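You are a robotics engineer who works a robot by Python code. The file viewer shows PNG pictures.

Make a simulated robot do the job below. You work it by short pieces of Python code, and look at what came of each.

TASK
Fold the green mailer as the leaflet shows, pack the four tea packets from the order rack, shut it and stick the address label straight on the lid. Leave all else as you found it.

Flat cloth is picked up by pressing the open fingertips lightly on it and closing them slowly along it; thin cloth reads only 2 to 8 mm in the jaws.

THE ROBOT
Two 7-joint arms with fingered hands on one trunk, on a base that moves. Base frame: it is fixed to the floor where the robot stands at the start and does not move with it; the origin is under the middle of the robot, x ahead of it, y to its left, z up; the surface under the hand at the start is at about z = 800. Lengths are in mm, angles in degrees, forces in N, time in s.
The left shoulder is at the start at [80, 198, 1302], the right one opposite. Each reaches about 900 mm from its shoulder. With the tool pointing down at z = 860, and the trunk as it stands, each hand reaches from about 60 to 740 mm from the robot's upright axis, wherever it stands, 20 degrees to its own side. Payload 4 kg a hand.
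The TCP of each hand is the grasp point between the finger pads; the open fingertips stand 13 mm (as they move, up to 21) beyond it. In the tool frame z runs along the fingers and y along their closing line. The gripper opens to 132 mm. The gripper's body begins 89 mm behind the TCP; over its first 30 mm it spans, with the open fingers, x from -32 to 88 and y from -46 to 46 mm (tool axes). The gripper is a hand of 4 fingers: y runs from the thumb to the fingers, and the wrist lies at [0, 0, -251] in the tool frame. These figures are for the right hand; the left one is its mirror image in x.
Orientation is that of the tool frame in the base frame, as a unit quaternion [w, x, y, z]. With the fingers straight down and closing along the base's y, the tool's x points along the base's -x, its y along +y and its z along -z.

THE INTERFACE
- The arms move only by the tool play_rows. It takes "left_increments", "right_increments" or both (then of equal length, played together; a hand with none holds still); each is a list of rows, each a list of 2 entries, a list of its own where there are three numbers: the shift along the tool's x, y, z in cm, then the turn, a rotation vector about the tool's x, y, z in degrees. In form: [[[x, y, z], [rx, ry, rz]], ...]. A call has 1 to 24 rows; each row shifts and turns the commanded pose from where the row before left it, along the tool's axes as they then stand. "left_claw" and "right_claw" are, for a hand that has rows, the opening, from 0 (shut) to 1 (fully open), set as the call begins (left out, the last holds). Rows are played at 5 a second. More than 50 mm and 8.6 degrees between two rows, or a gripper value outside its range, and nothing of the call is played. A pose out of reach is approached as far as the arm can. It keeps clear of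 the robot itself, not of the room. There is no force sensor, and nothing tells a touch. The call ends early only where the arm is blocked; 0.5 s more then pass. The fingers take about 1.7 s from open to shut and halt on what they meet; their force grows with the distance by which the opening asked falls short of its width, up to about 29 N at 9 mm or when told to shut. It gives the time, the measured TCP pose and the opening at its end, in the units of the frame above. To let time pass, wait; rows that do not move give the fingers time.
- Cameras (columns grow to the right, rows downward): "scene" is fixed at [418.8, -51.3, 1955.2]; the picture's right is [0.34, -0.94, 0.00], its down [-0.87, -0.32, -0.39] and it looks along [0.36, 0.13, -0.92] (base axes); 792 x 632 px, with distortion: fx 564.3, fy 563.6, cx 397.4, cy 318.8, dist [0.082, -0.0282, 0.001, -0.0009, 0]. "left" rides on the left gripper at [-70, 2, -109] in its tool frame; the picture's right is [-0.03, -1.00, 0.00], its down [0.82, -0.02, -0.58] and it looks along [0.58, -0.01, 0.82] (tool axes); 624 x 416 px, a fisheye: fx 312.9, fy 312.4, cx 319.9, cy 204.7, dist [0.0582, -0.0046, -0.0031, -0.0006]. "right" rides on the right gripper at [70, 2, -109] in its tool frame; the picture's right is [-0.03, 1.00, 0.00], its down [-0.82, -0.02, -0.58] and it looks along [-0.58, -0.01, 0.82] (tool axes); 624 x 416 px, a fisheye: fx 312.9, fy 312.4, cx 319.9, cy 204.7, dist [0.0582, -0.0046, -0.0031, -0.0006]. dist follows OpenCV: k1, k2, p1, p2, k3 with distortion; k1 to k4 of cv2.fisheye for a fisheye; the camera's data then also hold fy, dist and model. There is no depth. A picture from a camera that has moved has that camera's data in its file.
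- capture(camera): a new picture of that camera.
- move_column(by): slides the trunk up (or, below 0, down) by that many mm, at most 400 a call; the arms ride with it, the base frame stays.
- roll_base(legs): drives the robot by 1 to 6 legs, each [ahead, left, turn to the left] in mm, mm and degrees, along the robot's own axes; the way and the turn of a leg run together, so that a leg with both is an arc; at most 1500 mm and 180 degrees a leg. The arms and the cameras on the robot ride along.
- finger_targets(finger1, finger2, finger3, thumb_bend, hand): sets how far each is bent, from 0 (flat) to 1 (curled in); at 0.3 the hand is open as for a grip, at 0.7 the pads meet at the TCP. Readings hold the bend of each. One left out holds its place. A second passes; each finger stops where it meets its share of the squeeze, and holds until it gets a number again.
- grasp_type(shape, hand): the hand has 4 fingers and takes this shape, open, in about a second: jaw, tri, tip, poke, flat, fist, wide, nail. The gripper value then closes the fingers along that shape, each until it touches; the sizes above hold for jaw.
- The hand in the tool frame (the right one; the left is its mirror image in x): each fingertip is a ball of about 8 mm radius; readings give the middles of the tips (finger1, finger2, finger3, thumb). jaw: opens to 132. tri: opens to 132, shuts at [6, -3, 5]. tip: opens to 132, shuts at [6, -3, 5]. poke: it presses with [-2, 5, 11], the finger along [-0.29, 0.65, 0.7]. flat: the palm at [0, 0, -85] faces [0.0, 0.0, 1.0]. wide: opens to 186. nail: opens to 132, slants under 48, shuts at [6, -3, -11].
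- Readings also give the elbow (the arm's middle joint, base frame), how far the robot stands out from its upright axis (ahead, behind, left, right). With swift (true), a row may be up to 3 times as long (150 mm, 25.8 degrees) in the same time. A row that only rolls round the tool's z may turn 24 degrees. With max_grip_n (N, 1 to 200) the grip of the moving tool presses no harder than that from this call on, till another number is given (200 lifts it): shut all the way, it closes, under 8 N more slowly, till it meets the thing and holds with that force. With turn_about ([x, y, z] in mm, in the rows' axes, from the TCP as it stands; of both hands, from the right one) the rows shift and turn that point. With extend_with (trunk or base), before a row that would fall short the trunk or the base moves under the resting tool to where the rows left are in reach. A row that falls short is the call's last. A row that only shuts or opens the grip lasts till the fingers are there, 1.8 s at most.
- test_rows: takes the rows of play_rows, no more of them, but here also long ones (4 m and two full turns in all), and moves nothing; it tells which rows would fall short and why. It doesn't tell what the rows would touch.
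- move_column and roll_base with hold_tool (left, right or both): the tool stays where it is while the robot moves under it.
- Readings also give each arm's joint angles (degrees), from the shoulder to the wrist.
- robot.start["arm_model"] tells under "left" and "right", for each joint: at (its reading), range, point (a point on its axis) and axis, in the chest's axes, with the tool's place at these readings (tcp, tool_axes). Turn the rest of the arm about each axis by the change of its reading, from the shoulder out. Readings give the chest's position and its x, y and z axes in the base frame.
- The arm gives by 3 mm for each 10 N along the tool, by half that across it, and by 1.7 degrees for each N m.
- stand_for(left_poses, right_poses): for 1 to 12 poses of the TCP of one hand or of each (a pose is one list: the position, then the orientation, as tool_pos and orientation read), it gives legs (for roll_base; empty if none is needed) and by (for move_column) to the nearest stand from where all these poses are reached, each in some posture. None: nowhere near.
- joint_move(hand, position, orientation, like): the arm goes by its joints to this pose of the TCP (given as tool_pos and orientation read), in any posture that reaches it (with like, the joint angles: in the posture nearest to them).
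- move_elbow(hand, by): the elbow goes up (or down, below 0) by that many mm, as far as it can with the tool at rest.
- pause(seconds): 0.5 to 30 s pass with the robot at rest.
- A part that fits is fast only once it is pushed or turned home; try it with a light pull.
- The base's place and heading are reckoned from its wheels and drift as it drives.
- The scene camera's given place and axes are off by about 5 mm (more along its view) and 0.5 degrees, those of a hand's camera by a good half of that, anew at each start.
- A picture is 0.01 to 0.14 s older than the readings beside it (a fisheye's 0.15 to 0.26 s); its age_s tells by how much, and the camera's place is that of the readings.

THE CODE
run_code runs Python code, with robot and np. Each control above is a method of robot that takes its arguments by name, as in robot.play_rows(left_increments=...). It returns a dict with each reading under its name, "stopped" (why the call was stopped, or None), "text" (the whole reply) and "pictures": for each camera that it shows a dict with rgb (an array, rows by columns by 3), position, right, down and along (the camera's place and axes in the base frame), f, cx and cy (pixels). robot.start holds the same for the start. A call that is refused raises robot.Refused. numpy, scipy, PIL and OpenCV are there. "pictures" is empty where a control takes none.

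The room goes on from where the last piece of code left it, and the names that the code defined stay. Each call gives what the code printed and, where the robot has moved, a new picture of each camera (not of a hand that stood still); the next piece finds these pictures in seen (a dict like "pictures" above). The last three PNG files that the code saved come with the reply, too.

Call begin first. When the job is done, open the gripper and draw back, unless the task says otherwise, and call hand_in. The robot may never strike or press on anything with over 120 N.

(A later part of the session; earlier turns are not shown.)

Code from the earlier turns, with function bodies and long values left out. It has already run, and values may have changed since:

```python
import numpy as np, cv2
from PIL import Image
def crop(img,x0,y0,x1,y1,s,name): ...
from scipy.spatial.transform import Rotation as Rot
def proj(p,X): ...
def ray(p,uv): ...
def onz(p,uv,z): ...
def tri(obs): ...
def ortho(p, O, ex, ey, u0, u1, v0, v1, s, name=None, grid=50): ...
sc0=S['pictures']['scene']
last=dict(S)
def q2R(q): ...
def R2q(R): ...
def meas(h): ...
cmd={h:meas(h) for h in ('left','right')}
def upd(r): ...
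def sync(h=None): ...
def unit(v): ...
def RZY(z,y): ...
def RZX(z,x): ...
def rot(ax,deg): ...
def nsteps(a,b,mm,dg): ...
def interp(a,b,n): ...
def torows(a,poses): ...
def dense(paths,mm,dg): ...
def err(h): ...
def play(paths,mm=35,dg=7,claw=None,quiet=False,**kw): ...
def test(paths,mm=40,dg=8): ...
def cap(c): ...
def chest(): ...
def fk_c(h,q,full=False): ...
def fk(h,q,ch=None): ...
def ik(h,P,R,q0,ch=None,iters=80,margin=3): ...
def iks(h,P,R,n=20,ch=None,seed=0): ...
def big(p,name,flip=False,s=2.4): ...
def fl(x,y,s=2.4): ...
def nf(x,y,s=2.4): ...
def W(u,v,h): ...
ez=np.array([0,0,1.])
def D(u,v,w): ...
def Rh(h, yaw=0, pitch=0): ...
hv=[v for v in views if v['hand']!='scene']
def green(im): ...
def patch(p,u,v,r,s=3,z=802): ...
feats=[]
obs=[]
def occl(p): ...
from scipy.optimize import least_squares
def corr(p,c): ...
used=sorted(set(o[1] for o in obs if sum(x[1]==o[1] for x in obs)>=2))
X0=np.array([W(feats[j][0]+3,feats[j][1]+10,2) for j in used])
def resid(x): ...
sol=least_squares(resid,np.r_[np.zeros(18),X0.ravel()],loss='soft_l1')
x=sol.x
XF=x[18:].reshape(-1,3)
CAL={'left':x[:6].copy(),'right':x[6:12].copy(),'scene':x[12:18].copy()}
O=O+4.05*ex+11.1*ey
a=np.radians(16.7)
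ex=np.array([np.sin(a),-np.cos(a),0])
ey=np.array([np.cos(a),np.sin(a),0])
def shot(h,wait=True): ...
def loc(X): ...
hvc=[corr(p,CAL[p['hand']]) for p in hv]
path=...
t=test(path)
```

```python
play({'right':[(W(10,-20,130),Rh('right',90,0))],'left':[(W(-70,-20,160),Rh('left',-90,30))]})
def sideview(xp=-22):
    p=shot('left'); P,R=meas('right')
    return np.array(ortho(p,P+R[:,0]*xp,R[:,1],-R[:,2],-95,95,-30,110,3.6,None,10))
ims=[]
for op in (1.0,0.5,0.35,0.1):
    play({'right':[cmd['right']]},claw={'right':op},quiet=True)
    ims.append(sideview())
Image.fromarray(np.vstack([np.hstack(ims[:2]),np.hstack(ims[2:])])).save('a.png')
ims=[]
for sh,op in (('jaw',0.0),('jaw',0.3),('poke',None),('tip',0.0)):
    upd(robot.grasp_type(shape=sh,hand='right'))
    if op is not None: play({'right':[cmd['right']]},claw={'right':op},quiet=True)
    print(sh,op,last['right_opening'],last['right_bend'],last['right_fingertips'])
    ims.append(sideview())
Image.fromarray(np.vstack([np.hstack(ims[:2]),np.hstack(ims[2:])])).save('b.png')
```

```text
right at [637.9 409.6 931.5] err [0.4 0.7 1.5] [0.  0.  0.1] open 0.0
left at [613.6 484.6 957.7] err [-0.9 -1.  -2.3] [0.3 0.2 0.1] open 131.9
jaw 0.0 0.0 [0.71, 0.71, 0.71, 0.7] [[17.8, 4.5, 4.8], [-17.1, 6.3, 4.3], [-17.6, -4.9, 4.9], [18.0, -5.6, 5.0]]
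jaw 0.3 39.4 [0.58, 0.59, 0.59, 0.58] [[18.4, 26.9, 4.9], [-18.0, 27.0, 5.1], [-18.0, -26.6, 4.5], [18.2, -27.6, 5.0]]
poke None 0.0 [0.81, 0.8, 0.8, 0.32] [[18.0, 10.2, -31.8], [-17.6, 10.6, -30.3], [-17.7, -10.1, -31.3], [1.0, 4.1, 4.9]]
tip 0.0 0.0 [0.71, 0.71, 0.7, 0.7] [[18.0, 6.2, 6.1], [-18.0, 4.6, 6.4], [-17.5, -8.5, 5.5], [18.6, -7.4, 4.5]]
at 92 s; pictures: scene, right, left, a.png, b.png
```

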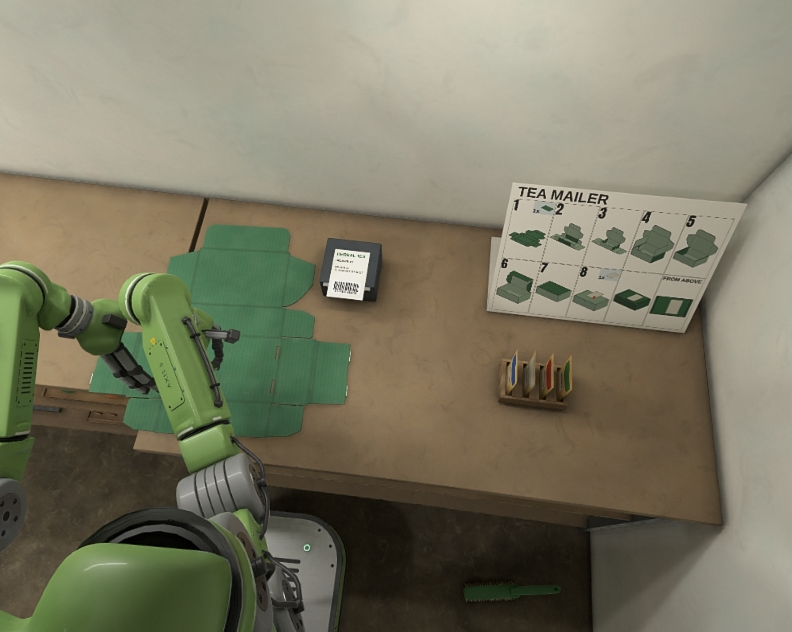

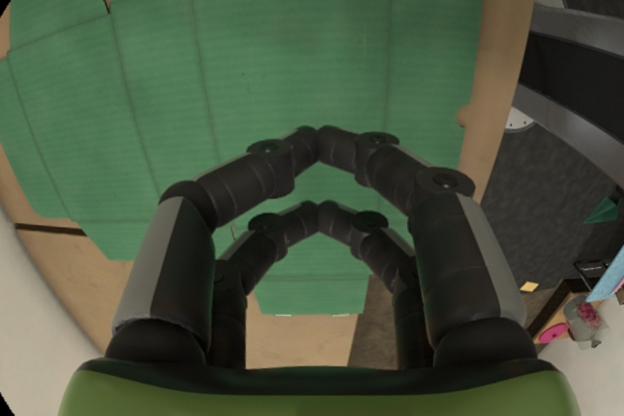

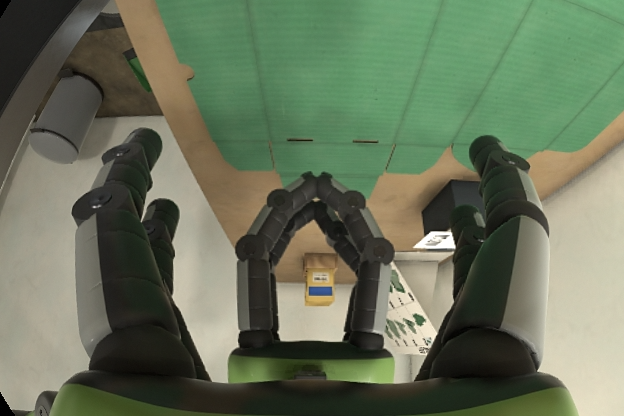

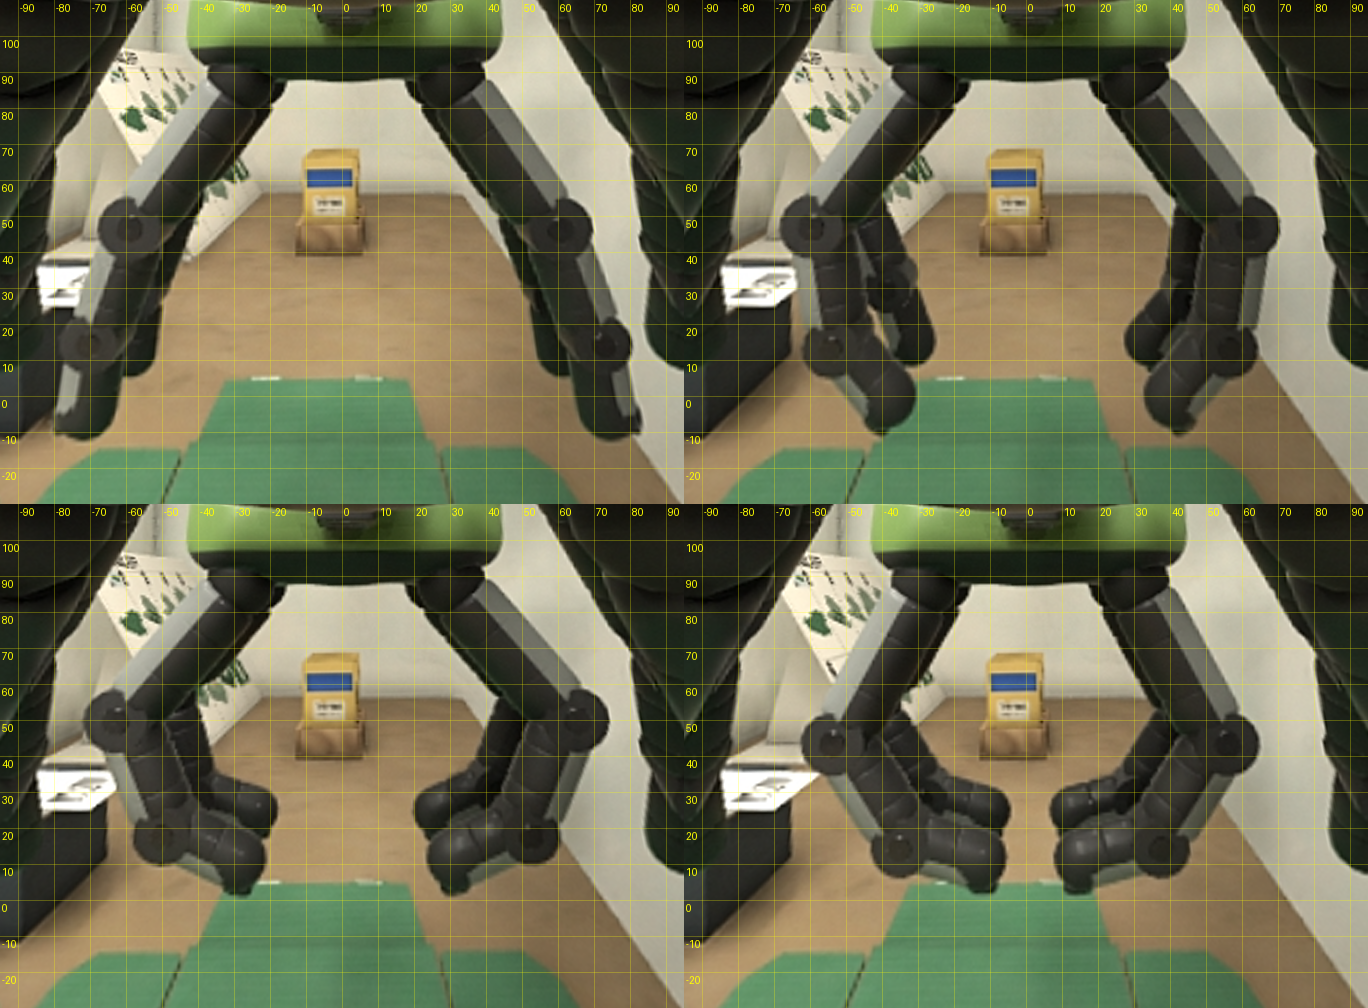

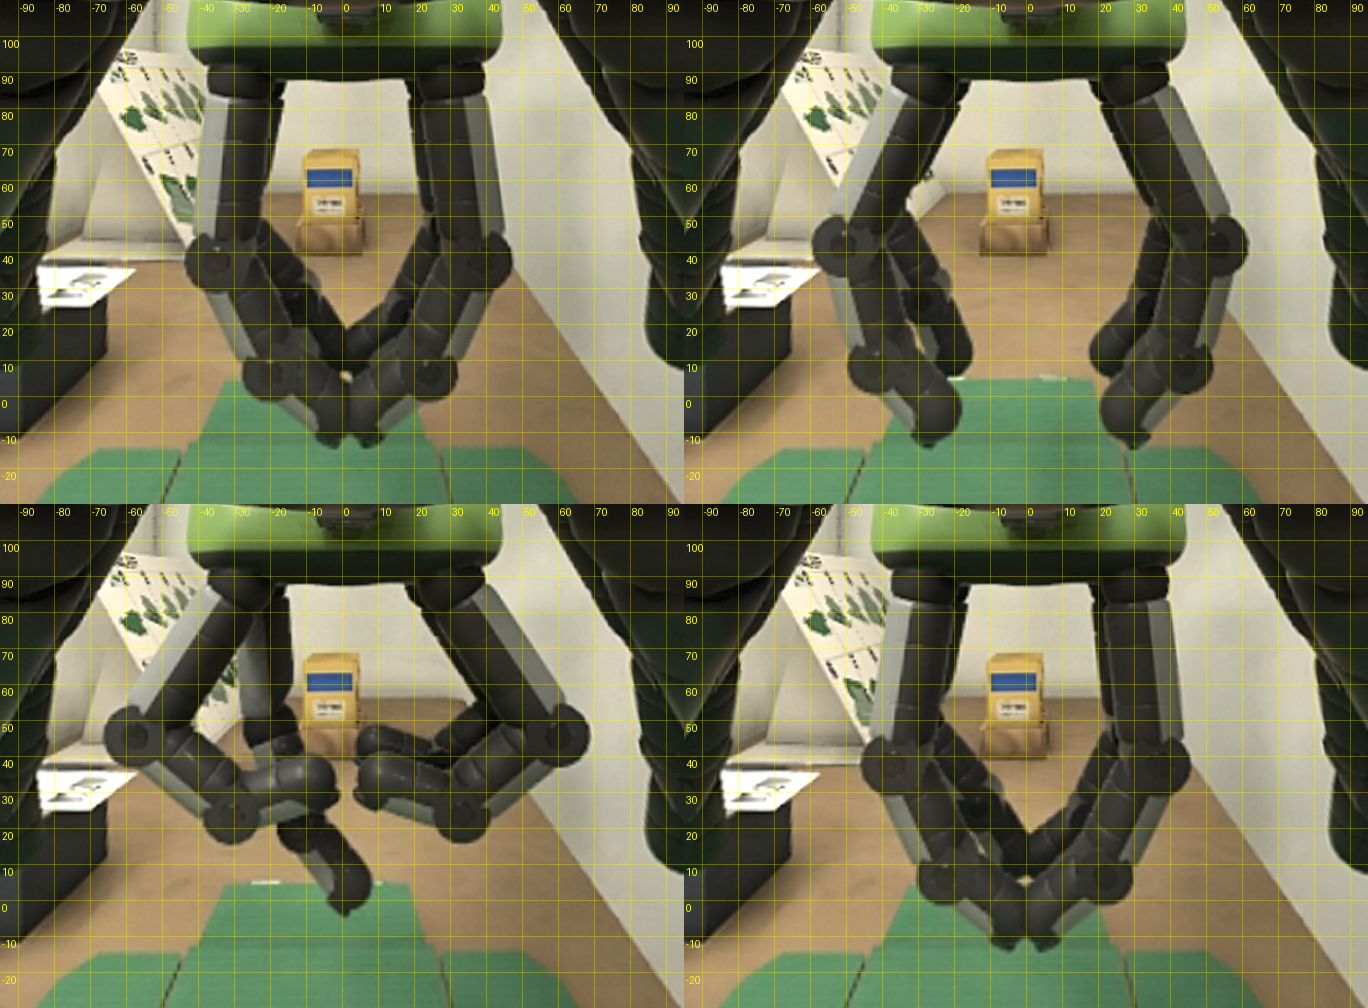

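```python
def tips(h):
    P,R=meas(h); return loc(P+np.array(last[h+'_fingertips'])@R.T)
def at(X,R,pt=(0,0,0)): return (np.array(X,float)-R@np.array(pt,float),R)
def shift(h,u=0,v=0,w=0): return (cmd[h][0]+D(u,v,w),cmd[h][1])
def setclaw(**kw):
    play({h:[cmd[h]] for h in kw},claw=kw,quiet=True)
def ctip(h,pt): return loc(cmd[h][0]+cmd[h][1]@np.array(pt,float))
upd(robot.grasp_type(shape='jaw',hand='right'))
Rs=rot(ex,25)@Rh('right',90)
play({'right':[(W(130,-60,150),Rh('right',90)),(W(60,-170,90),Rs)]},claw={'right':0.35})
RH=Rh('left',-90,25)
setclaw(left=0.3)
ptH=(-18,0,5)
play({'left':[at(W(-5,25,30),RH,ptH)]})
print(tips('left'))
for hh in (13,11,10,9,8,7,6,5):
    play({'left':[at(W(-5,25,hh),RH,ptH)]},quiet=True)
    print(hh,tips('left')[:,2],err('left')[0],last['left_opening'])
```

```text
right at [507.5 319.4 888.3] err [-0.7  1.5 -1.7] [-0.  -0.1 -0. ] open 46.4
left at [677.7 421.7 842.1] err [-2.7 -0.9 -0. ] [-0.2  0.1 -0.1] open 39.2
[[-4.5 -5.6 29.7]
 [28.  -6.2 45.8]
 [28.6 50.1 45.8]
 [-4.5 48.7 29. ]]
13 [13.2 29.4 29.4 12.6] [-0.1 -0.9  0.6] 38.8
11 [12.8 28.9 28.9 13. ] [-0.1 -1.6  2.1] 42.1
10 [13.6 28.9 29.2 12.9] [ 0.9 -1.5  1.9] 33.5
9 [13.5 27.2 27.4 12.9] [ 1.  -1.3  2.8] 35.9
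8 [13.9 27.1 27.3 12.8] [ 1.1 -1.2  3.7] 36.9
7 [14.1 27.3 27.4 12.5] [ 1.2 -1.1  4.8] 37.6
6 [14.  27.2 27.3 12.4] [ 1.4 -1.1  5.7] 37.5
5 [14.8 27.9 28.  14.2] [1.6 1.  7.5] 37.6
at 104 s; pictures: scene, right, left
```

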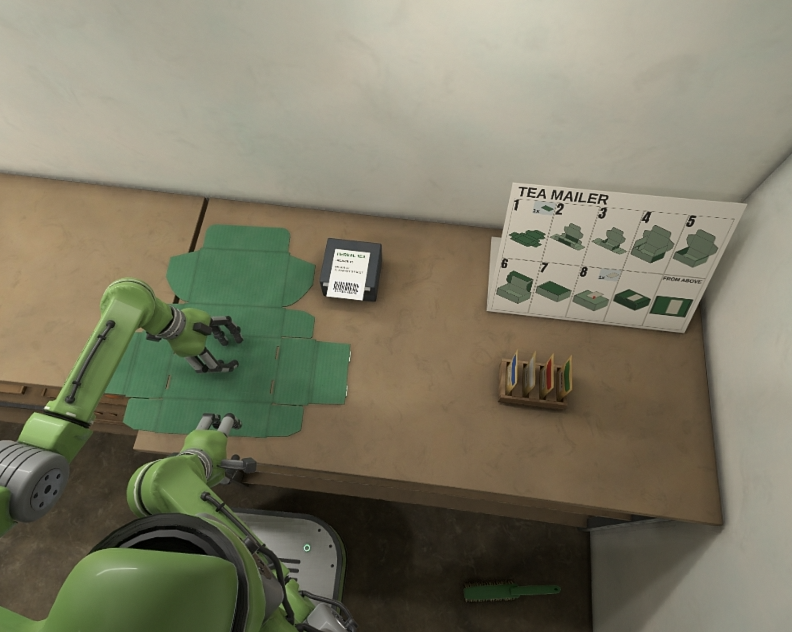

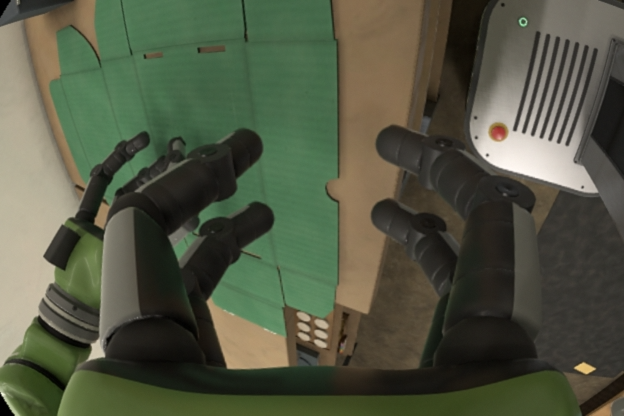

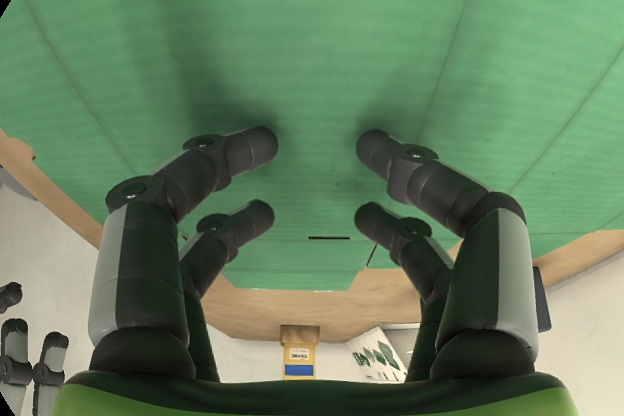

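```python
print(last['right_fingertips'])
ptS=(0,30.5,5)
play({'right':[at(W(0,-160,30),Rs,ptS)]})
for hh in (14,12,11,10,9,8,7,6):
    play({'right':[at(W(0,-160,hh),Rs,ptS)]},quiet=True)
    print(hh,tips('right')[:2].tolist(),err('right')[0],last['right_opening'])
p=shot('right'); crop(p['rgb'],280,80,520,280,5,'a.png')
```

```text
[[17.8, 31.4, 6.0], [-18.3, 30.8, 5.4], [-17.5, -30.1, 4.5], [19.3, -31.7, 5.3]]
right at [524.1 384.8 848.1] err [-0.9 -0.8  0.7] [ 0.   0.2 -0. ] open 47.0
14 [[16.8, -160.8, 10.9], [-19.3, -160.5, 11.8]] [-0.6  0.9 -1.8] 46.5
12 [[17.9, -162.7, 9.5], [-18.2, -162.4, 10.4]] [-2.1 -0.7 -1.2] 46.5
11 [[17.2, -161.2, 10.2], [-18.9, -160.9, 11.1]] [-0.9  0.4  0.5] 46.5
10 [[17.2, -160.9, 9.7], [-18.9, -160.6, 10.6]] [-0.6  0.4  1. ] 46.5
9 [[18.1, -161.9, 6.7], [-18.0, -161.6, 7.6]] [-1.3 -0.7 -1. ] 46.9
8 [[18.0, -161.9, 6.7], [-18.1, -161.6, 7.6]] [-1.3 -0.6 -0. ] 47.0
7 [[17.8, -161.1, 7.4], [-18.1, -160.3, 9.0]] [-0.6 -0.2  1.7] 46.6
6 [[18.4, -160.2, 9.0], [-17.7, -160.2, 9.2]] [-0.3 -0.6  2.8] 46.2
at 110 s; pictures: scene, right, a.png
```

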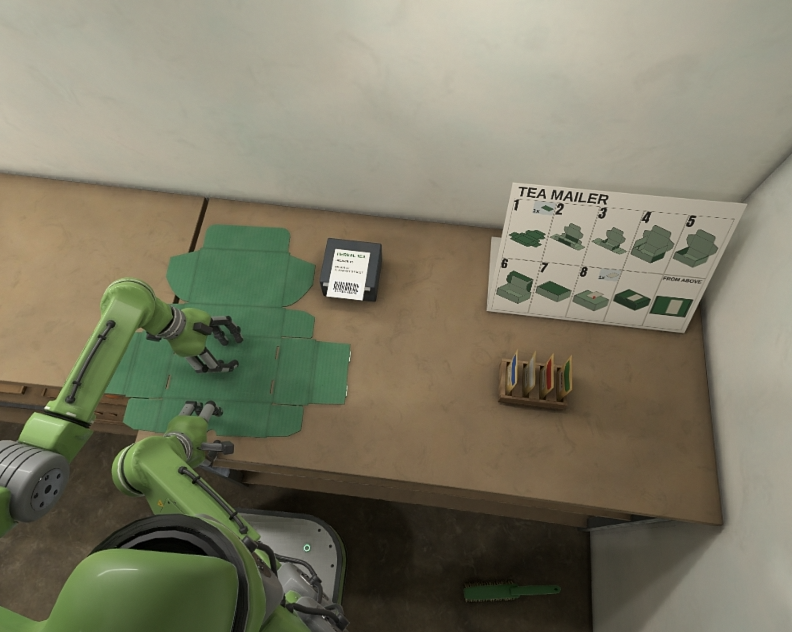

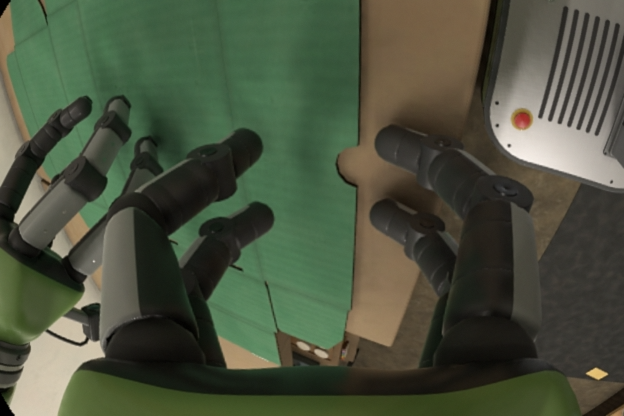

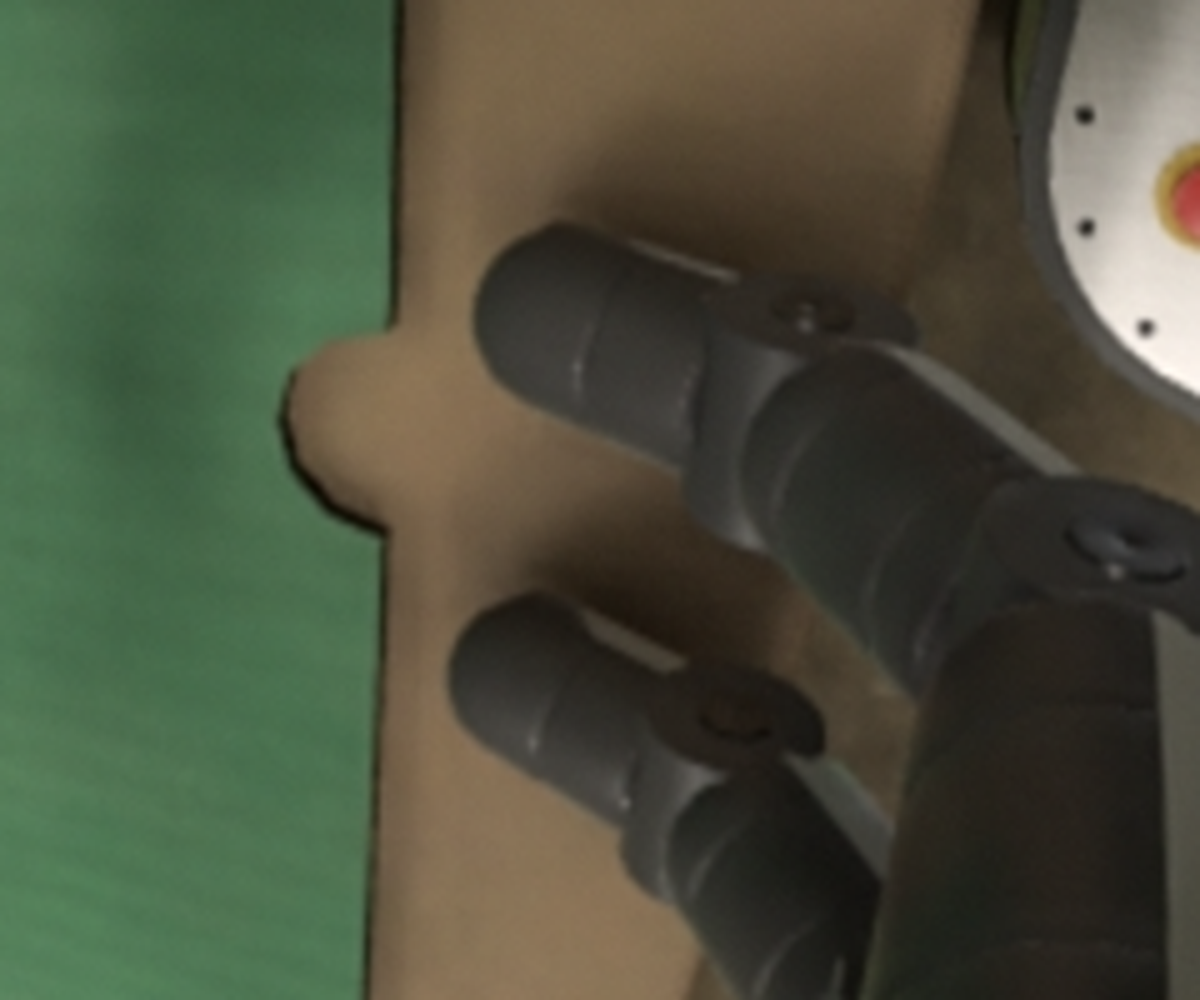

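```python
ims=[]
def snapR(): 
    p=shot('right'); ims.append(np.array(Image.fromarray(p['rgb'][80:280,260:500]).resize((600,500),Image.LANCZOS))); print(tips('right')[:2].tolist(),err('right')[0],last['right_opening'])
play({'right':[at(W(0,-148,6),Rs,ptS)]},mm=3,quiet=True); snapR()
play({'right':[at(W(0,-143,6.5),Rs,ptS)]},mm=1.5,quiet=True); snapR()
play({'right':[at(W(0,-141,11),Rs,ptS)]},mm=1.5,quiet=True); snapR()
play({'right':[at(W(0,-139,22),Rs,ptS)]},mm=2,quiet=True); snapR()
Image.fromarray(np.vstack([np.hstack(ims[:2]),np.hstack(ims[2:])])).save('a.png')
pl=shot('left')
```

```text
[[17.6, -150.1, 8.2], [-18.7, -149.2, 8.0]] [-0.3  0.3  2.7] 47.1
[[17.2, -148.2, 7.9], [-18.3, -147.8, 7.7]] [-3.3 -0.1  1.5] 47.5
[[18.4, -144.0, 8.7], [-18.5, -145.6, 7.9]] [-2.8 -1.1 -1.5] 46.4
[[18.3, -140.6, 20.9], [-18.0, -140.7, 21.3]] [-1.1 -0.6 -1.1] 46.7
at 118 s; pictures: scene, right, a.png
```

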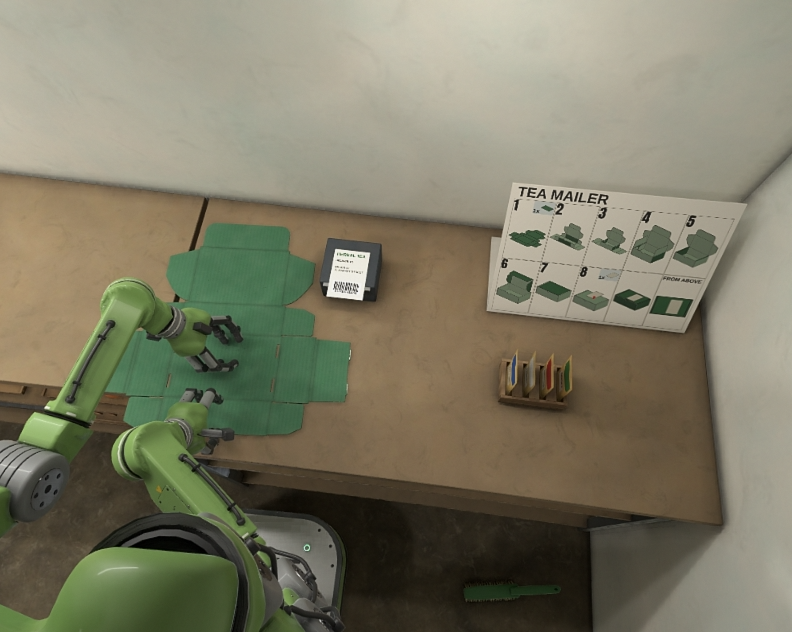

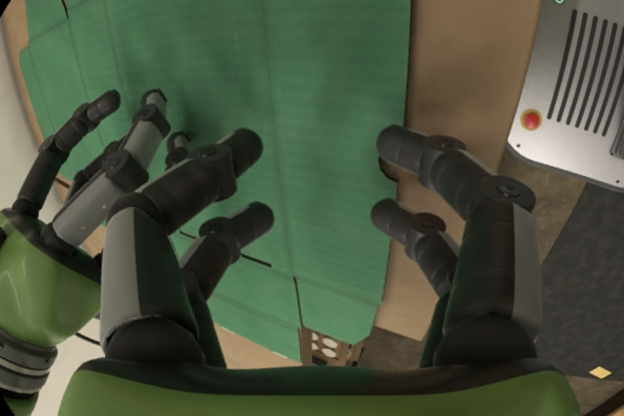

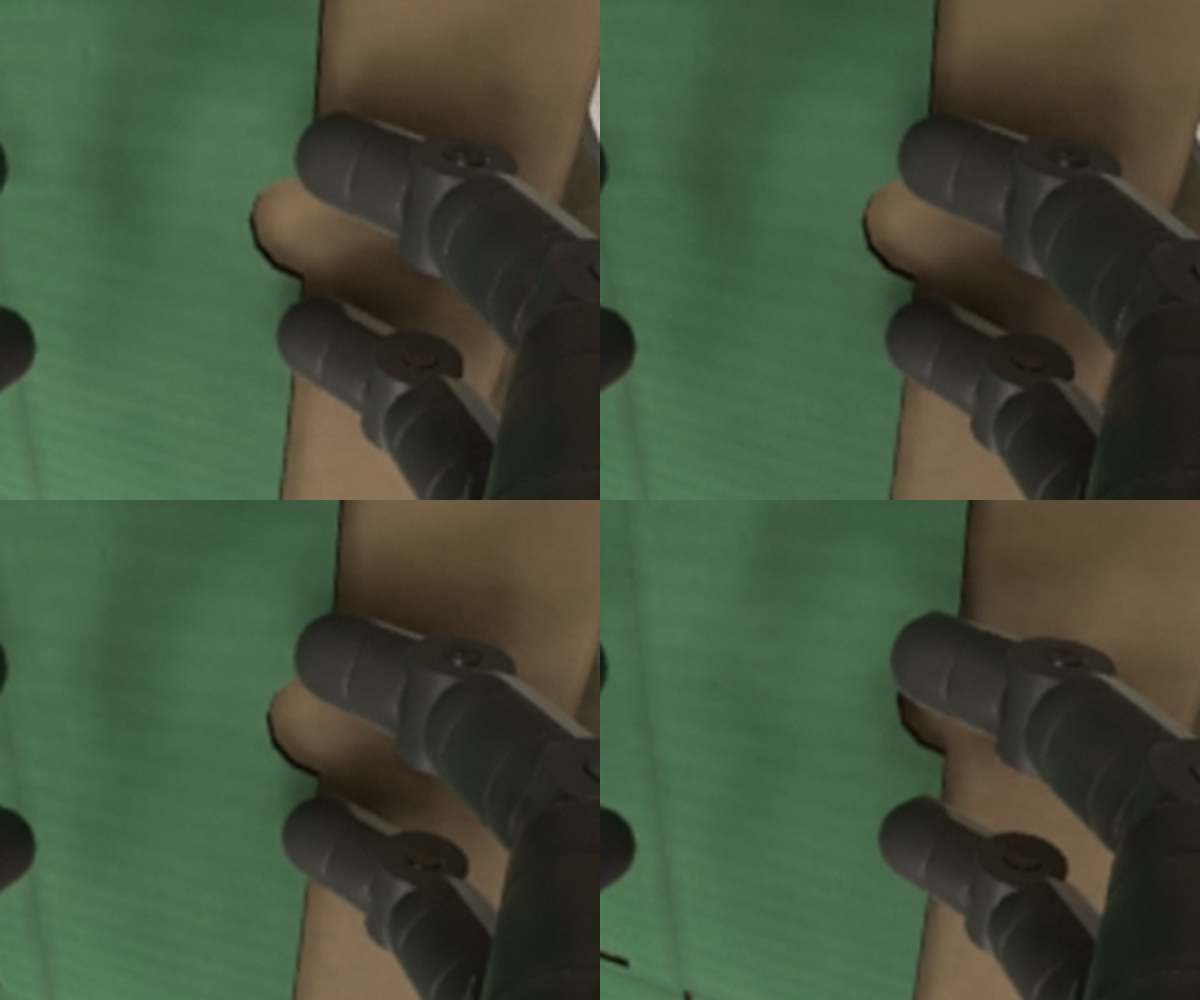

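```python
crop(pl['rgb'],0,80,240,380,4,'a.png')
pr=shot('right',False)
Image.fromarray(np.hstack([np.array(ortho(pr,O+ez*2,ex,ey,-200,140,-200,60,2,None,20)),np.array(ortho(shot('scene'),O+ez*2,ex,ey,-200,200,-200,60,2,None,20))])).save('b.png')
```

```text
at 118 s; pictures: a.png, b.png
```

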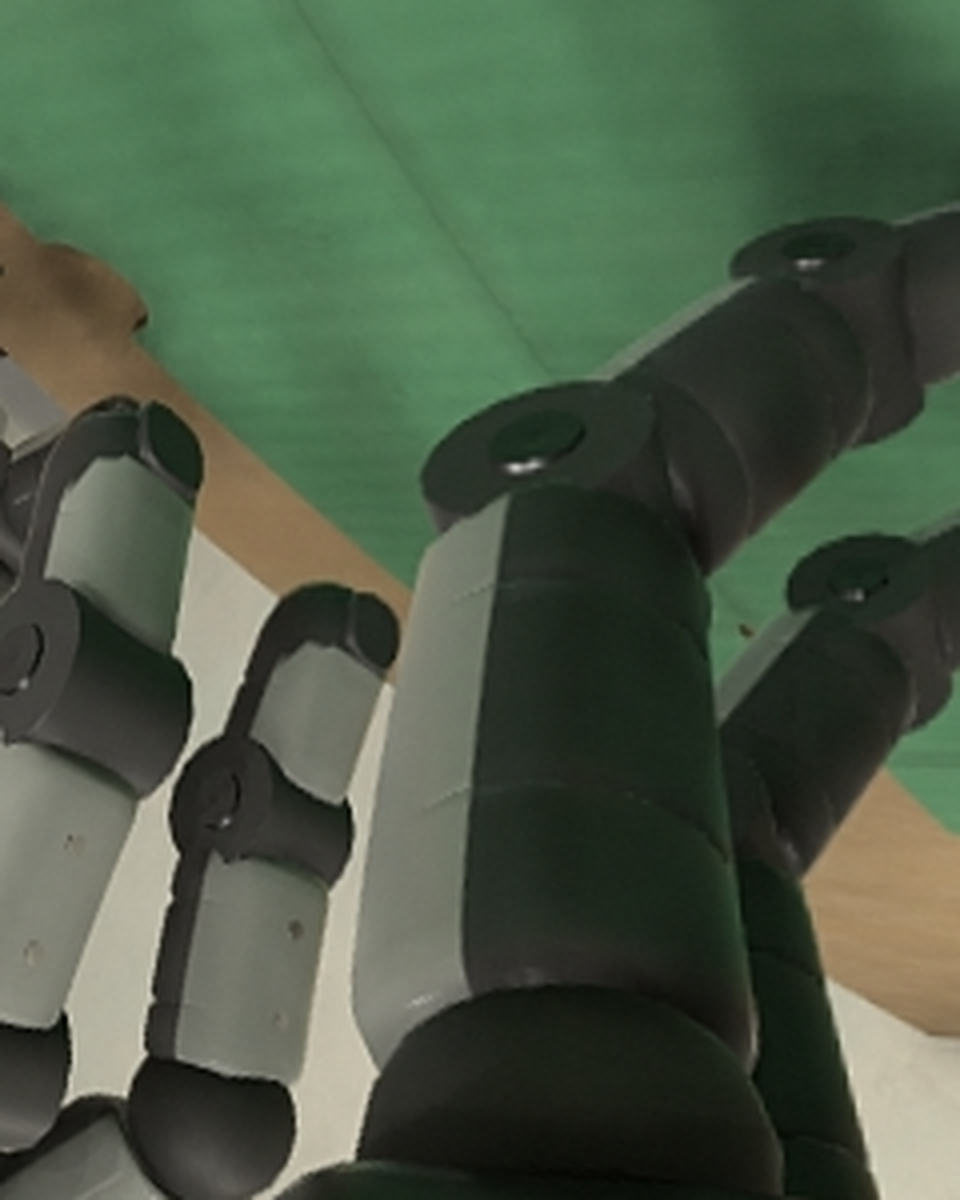

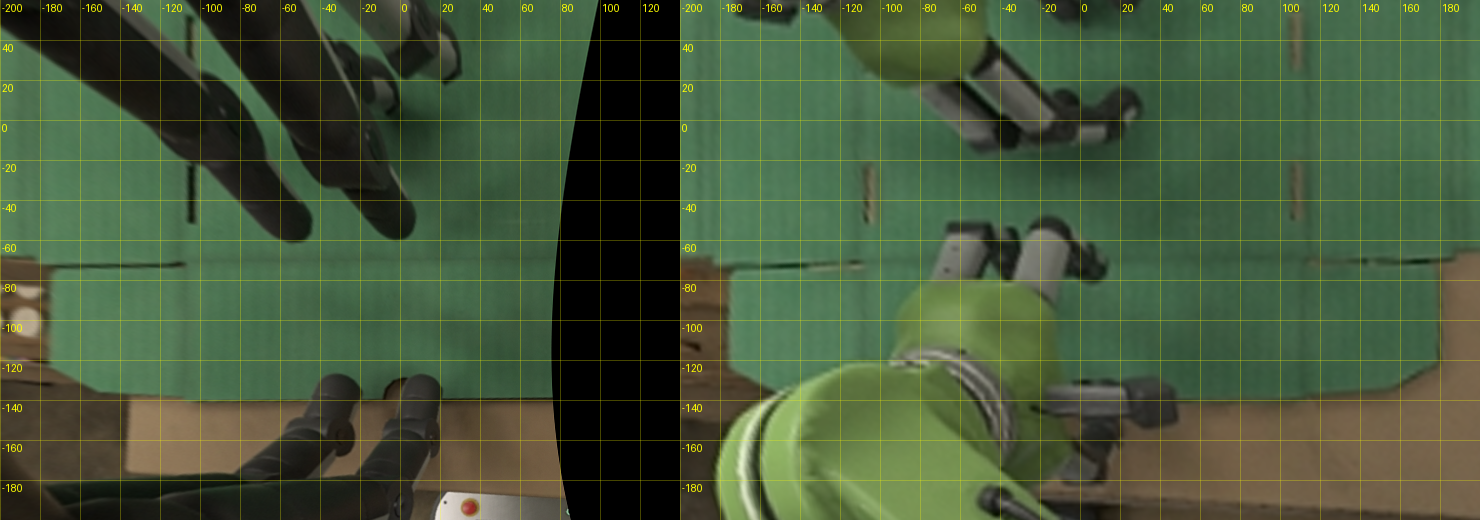

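```python
print('left err',err('left'),tips('left').tolist())
play({'right':[at(W(0,-160,40),Rs,ptS)]})
upd(robot.grasp_type(shape='nail',hand='right')); setclaw(right=0.33)
print(last['right_fingertips'],last['right_opening'],last['right_bend'])
Rs=rot(ex,6)@Rh('right',90)
ptS=(0,29.5,-11)
play({'right':[at(W(0,-155,25),Rs,ptS)]})
for hh in (12,10,9,8,7,6,5):
    play({'right':[at(W(0,-155,hh),Rs,ptS)]},quiet=True)
    print(hh,tips('right')[:2].tolist(),*err('right'),last['right_opening'])
```

```text
left err (array([2.4, 1.3, 7.1]), array([ 0.3, -0.3, -0.1])) [[-7.0, 5.5, 14.3], [27.1, 1.4, 27.4], [27.7, 53.2, 27.7], [-5.3, 53.2, 13.4]]
right at [524.7 384.3 858.3] err [-0.3 -1.3  0.9] [ 0.1  0.2 -0. ] open 46.7
[[17.8, 29.3, -10.4], [-18.1, 28.7, -10.5], [-17.8, -28.8, -10.3], [19.0, -30.1, -10.6]] 41.0 [0.62, 0.61, 0.61, 0.44]
right at [533.8 388.5 816.7] err [-0.7  0.  -0.4] [ 0.  -0.1 -0. ] open 41.4
12 [[18.6, -156.5, 11.7], [-18.0, -156.2, 11.8]] [-0.2 -0.5  0.3] [ 0.1 -0.2 -0. ] 41.4
10 [[19.2, -157.2, 9.5], [-17.4, -156.9, 9.6]] [-0.7 -1.3  0.1] [ 0.1 -0.2 -0. ] 41.4
9 [[18.9, -155.5, 7.0], [-17.7, -155.1, 7.0]] [ 0.9 -0.6 -1.5] [ 0.  -0.1 -0.2] 41.4
8 [[18.8, -155.1, 6.6], [-17.8, -154.7, 6.6]] [ 1.2 -0.4 -0.9] [ 0.  -0.1 -0.2] 41.3
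7 [[20.1, -155.8, 7.6], [-16.5, -155.4, 7.6]] [ 0.9 -1.8  1.1] [ 0.  -0.1 -0.1] 41.5
6 [[18.9, -155.4, 7.4], [-17.5, -155.4, 7.7]] [-0.9 -0.8  1.2] [ 0.  0. -0.] 43.1
5 [[18.0, -155.1, 8.1], [-17.6, -155.1, 7.5]] [-0.7 -0.6  2. ] [ 0.  0. -0.] 43.0
at 126 s; pictures: scene, right
```

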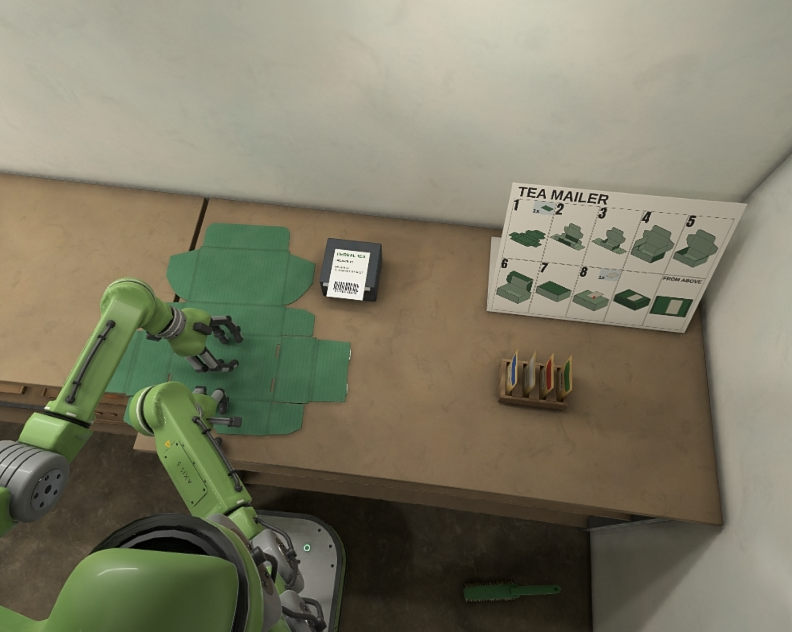

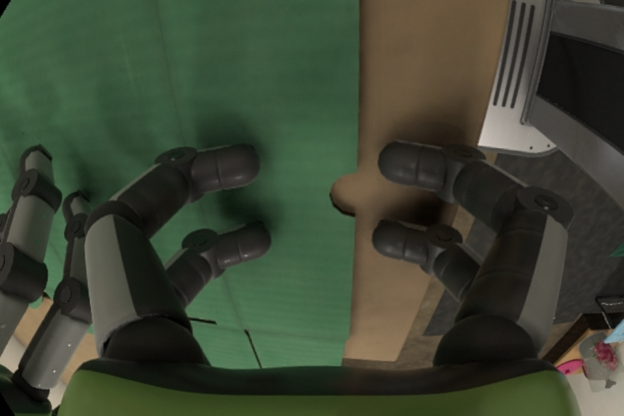

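```python
ims=[]
def snapR(): 
    p=shot('right'); ims.append(np.array(Image.fromarray(p['rgb'][100:300,260:500]).resize((480,400),Image.LANCZOS))); print(tips('right')[:2].tolist(),err('right')[0],last['right_opening'])
play({'right':[at(W(0,-147,6),Rs,ptS)]},mm=2,quiet=True); snapR()
play({'right':[at(W(0,-143,6),Rs,ptS)]},mm=1,quiet=True); snapR()
play({'right':[at(W(0,-139,6.5),Rs,ptS)]},mm=1,quiet=True); snapR()
play({'right':[at(W(0,-138,11),Rs,ptS)]},mm=1,quiet=True); snapR()
play({'right':[at(W(0,-137,16),Rs,ptS)]},mm=1,quiet=True); snapR()
play({'right':[at(W(0,-136,22),Rs,ptS)]},mm=1,quiet=True); snapR()
Image.fromarray(np.vstack([np.hstack(ims[:3]),np.hstack(ims[3:])])).save('a.png')
pl=shot('left'); big(pl,'b.png',True)
```

```text
[[16.7, -148.2, 8.2], [-18.8, -149.1, 7.5]] [-1.7  0.7  3.2] 43.0
[[18.2, -143.7, 7.5], [-18.8, -145.2, 8.5]] [-0.5  0.2  1.5] 43.4
[[16.6, -144.2, 8.2], [-20.0, -144.6, 9.0]] [-4.2  0.3  1.5] 43.6
[[16.5, -140.2, 10.7], [-19.5, -140.7, 10.6]] [-2.6  0.4  0.2] 42.3
[[18.4, -139.9, 14.4], [-17.9, -140.2, 14.5]] [-2.4 -0.9 -1.6] 43.3
[[17.8, -136.7, 21.3], [-17.6, -135.7, 21.6]] [ 0.4 -0.8 -0.4] 42.4
at 139 s; pictures: scene, right, a.png, b.png
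```

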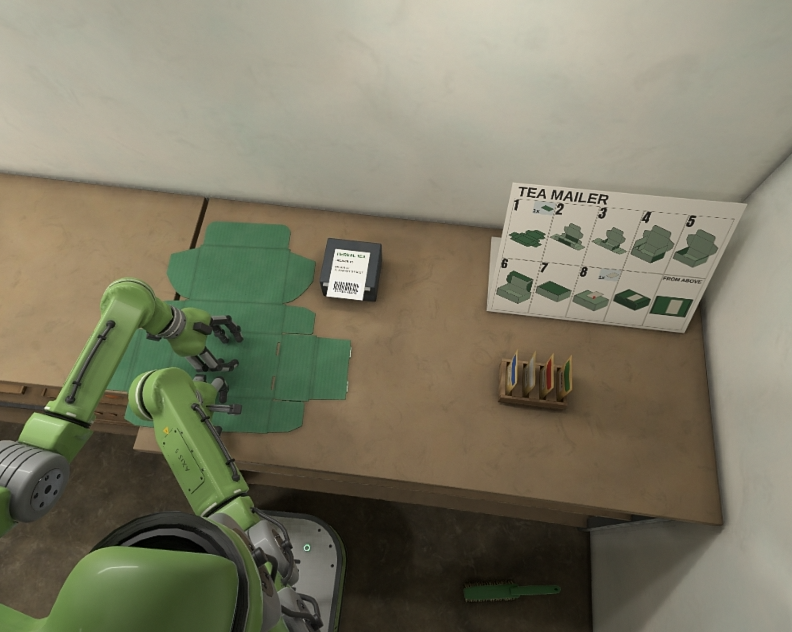

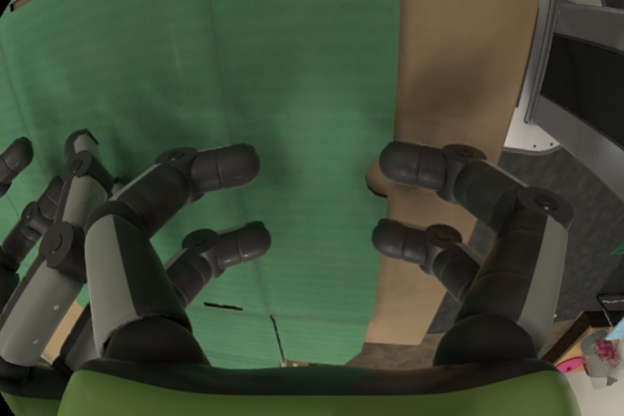

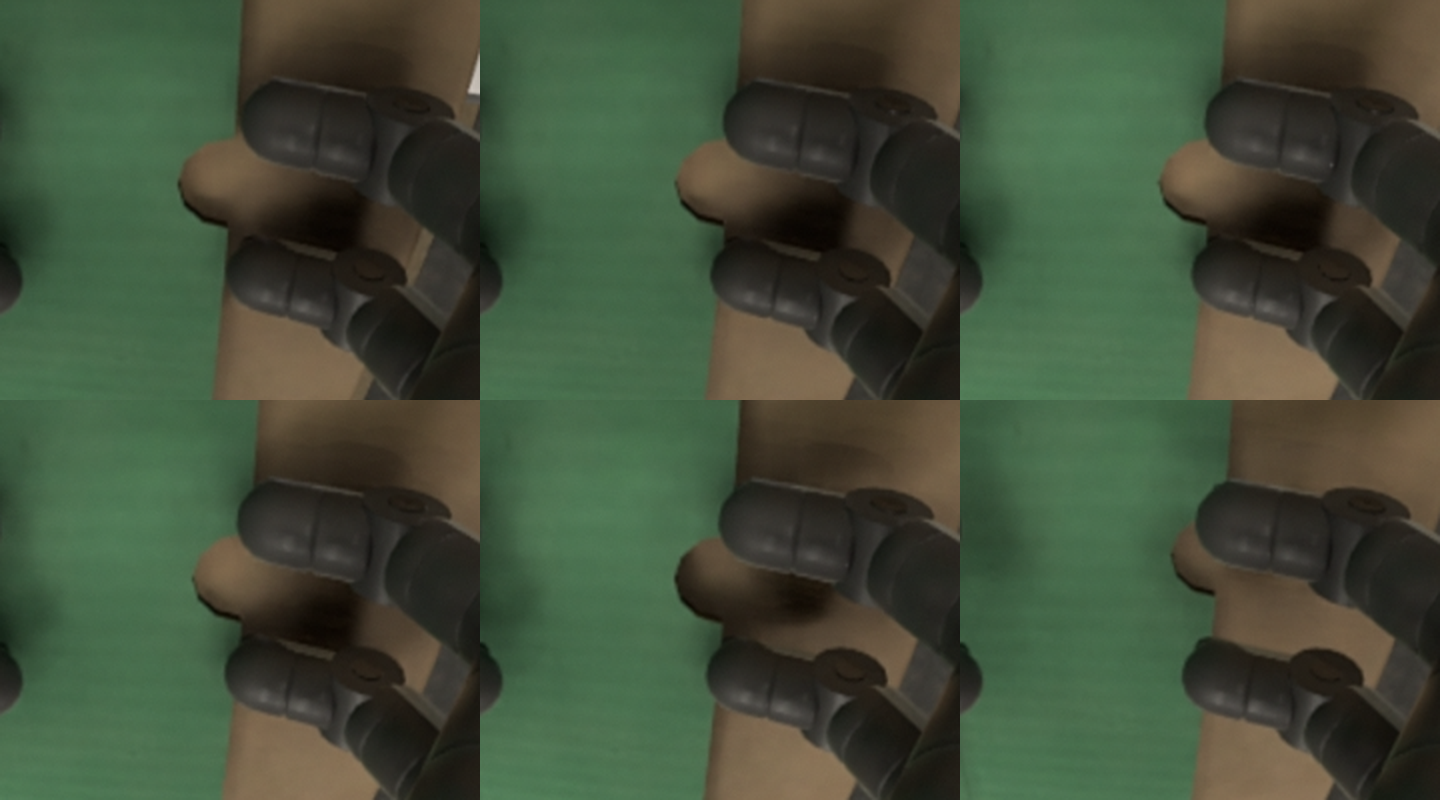

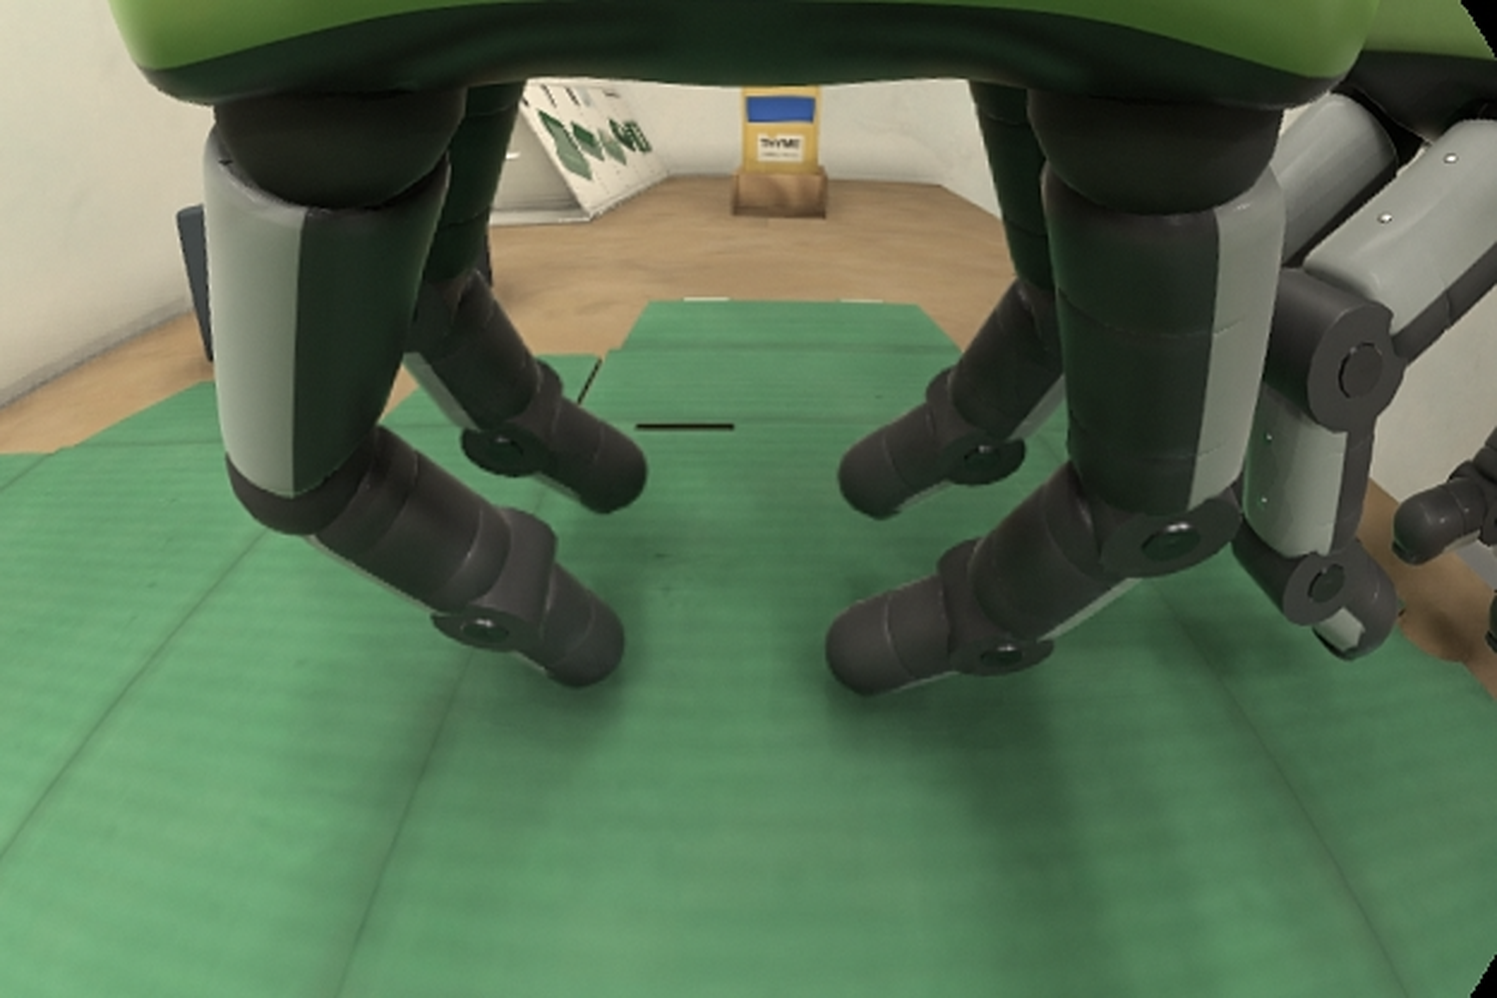

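```python
play({'right':[at(W(0,-160,50),Rs,ptS)],'left':[shift('left',0,0,40)]})
upd(robot.grasp_type(shape='flat',hand='left'))
print(last['left_fingertips'],last['left_bend'],last['left_opening'])
p=shot('right'); big(p,'a.png')
sc=shot('scene')
ortho(sc,O+ez*2,ex,ey,-300,300,-200,200,2,'b.png',20)
```

```text
right at [531.3 387.5 843.7] err [1.6 0.4 1.6] [0.  0.  0.1] open 42.4
left at [680.9 421.4 856.5] err [ 0.5 -1.2 -0.6] [-0.  -0.1 -0. ] open 41.2
[[-17.9, 30.2, 15.5], [18.2, 11.8, 14.3], [18.0, -10.9, 13.7], [-18.1, 21.0, 3.3]] [0.52, 0.63, 0.63, 0.3] 0.1
at 141 s; pictures: scene, right, left, a.png, b.png
```

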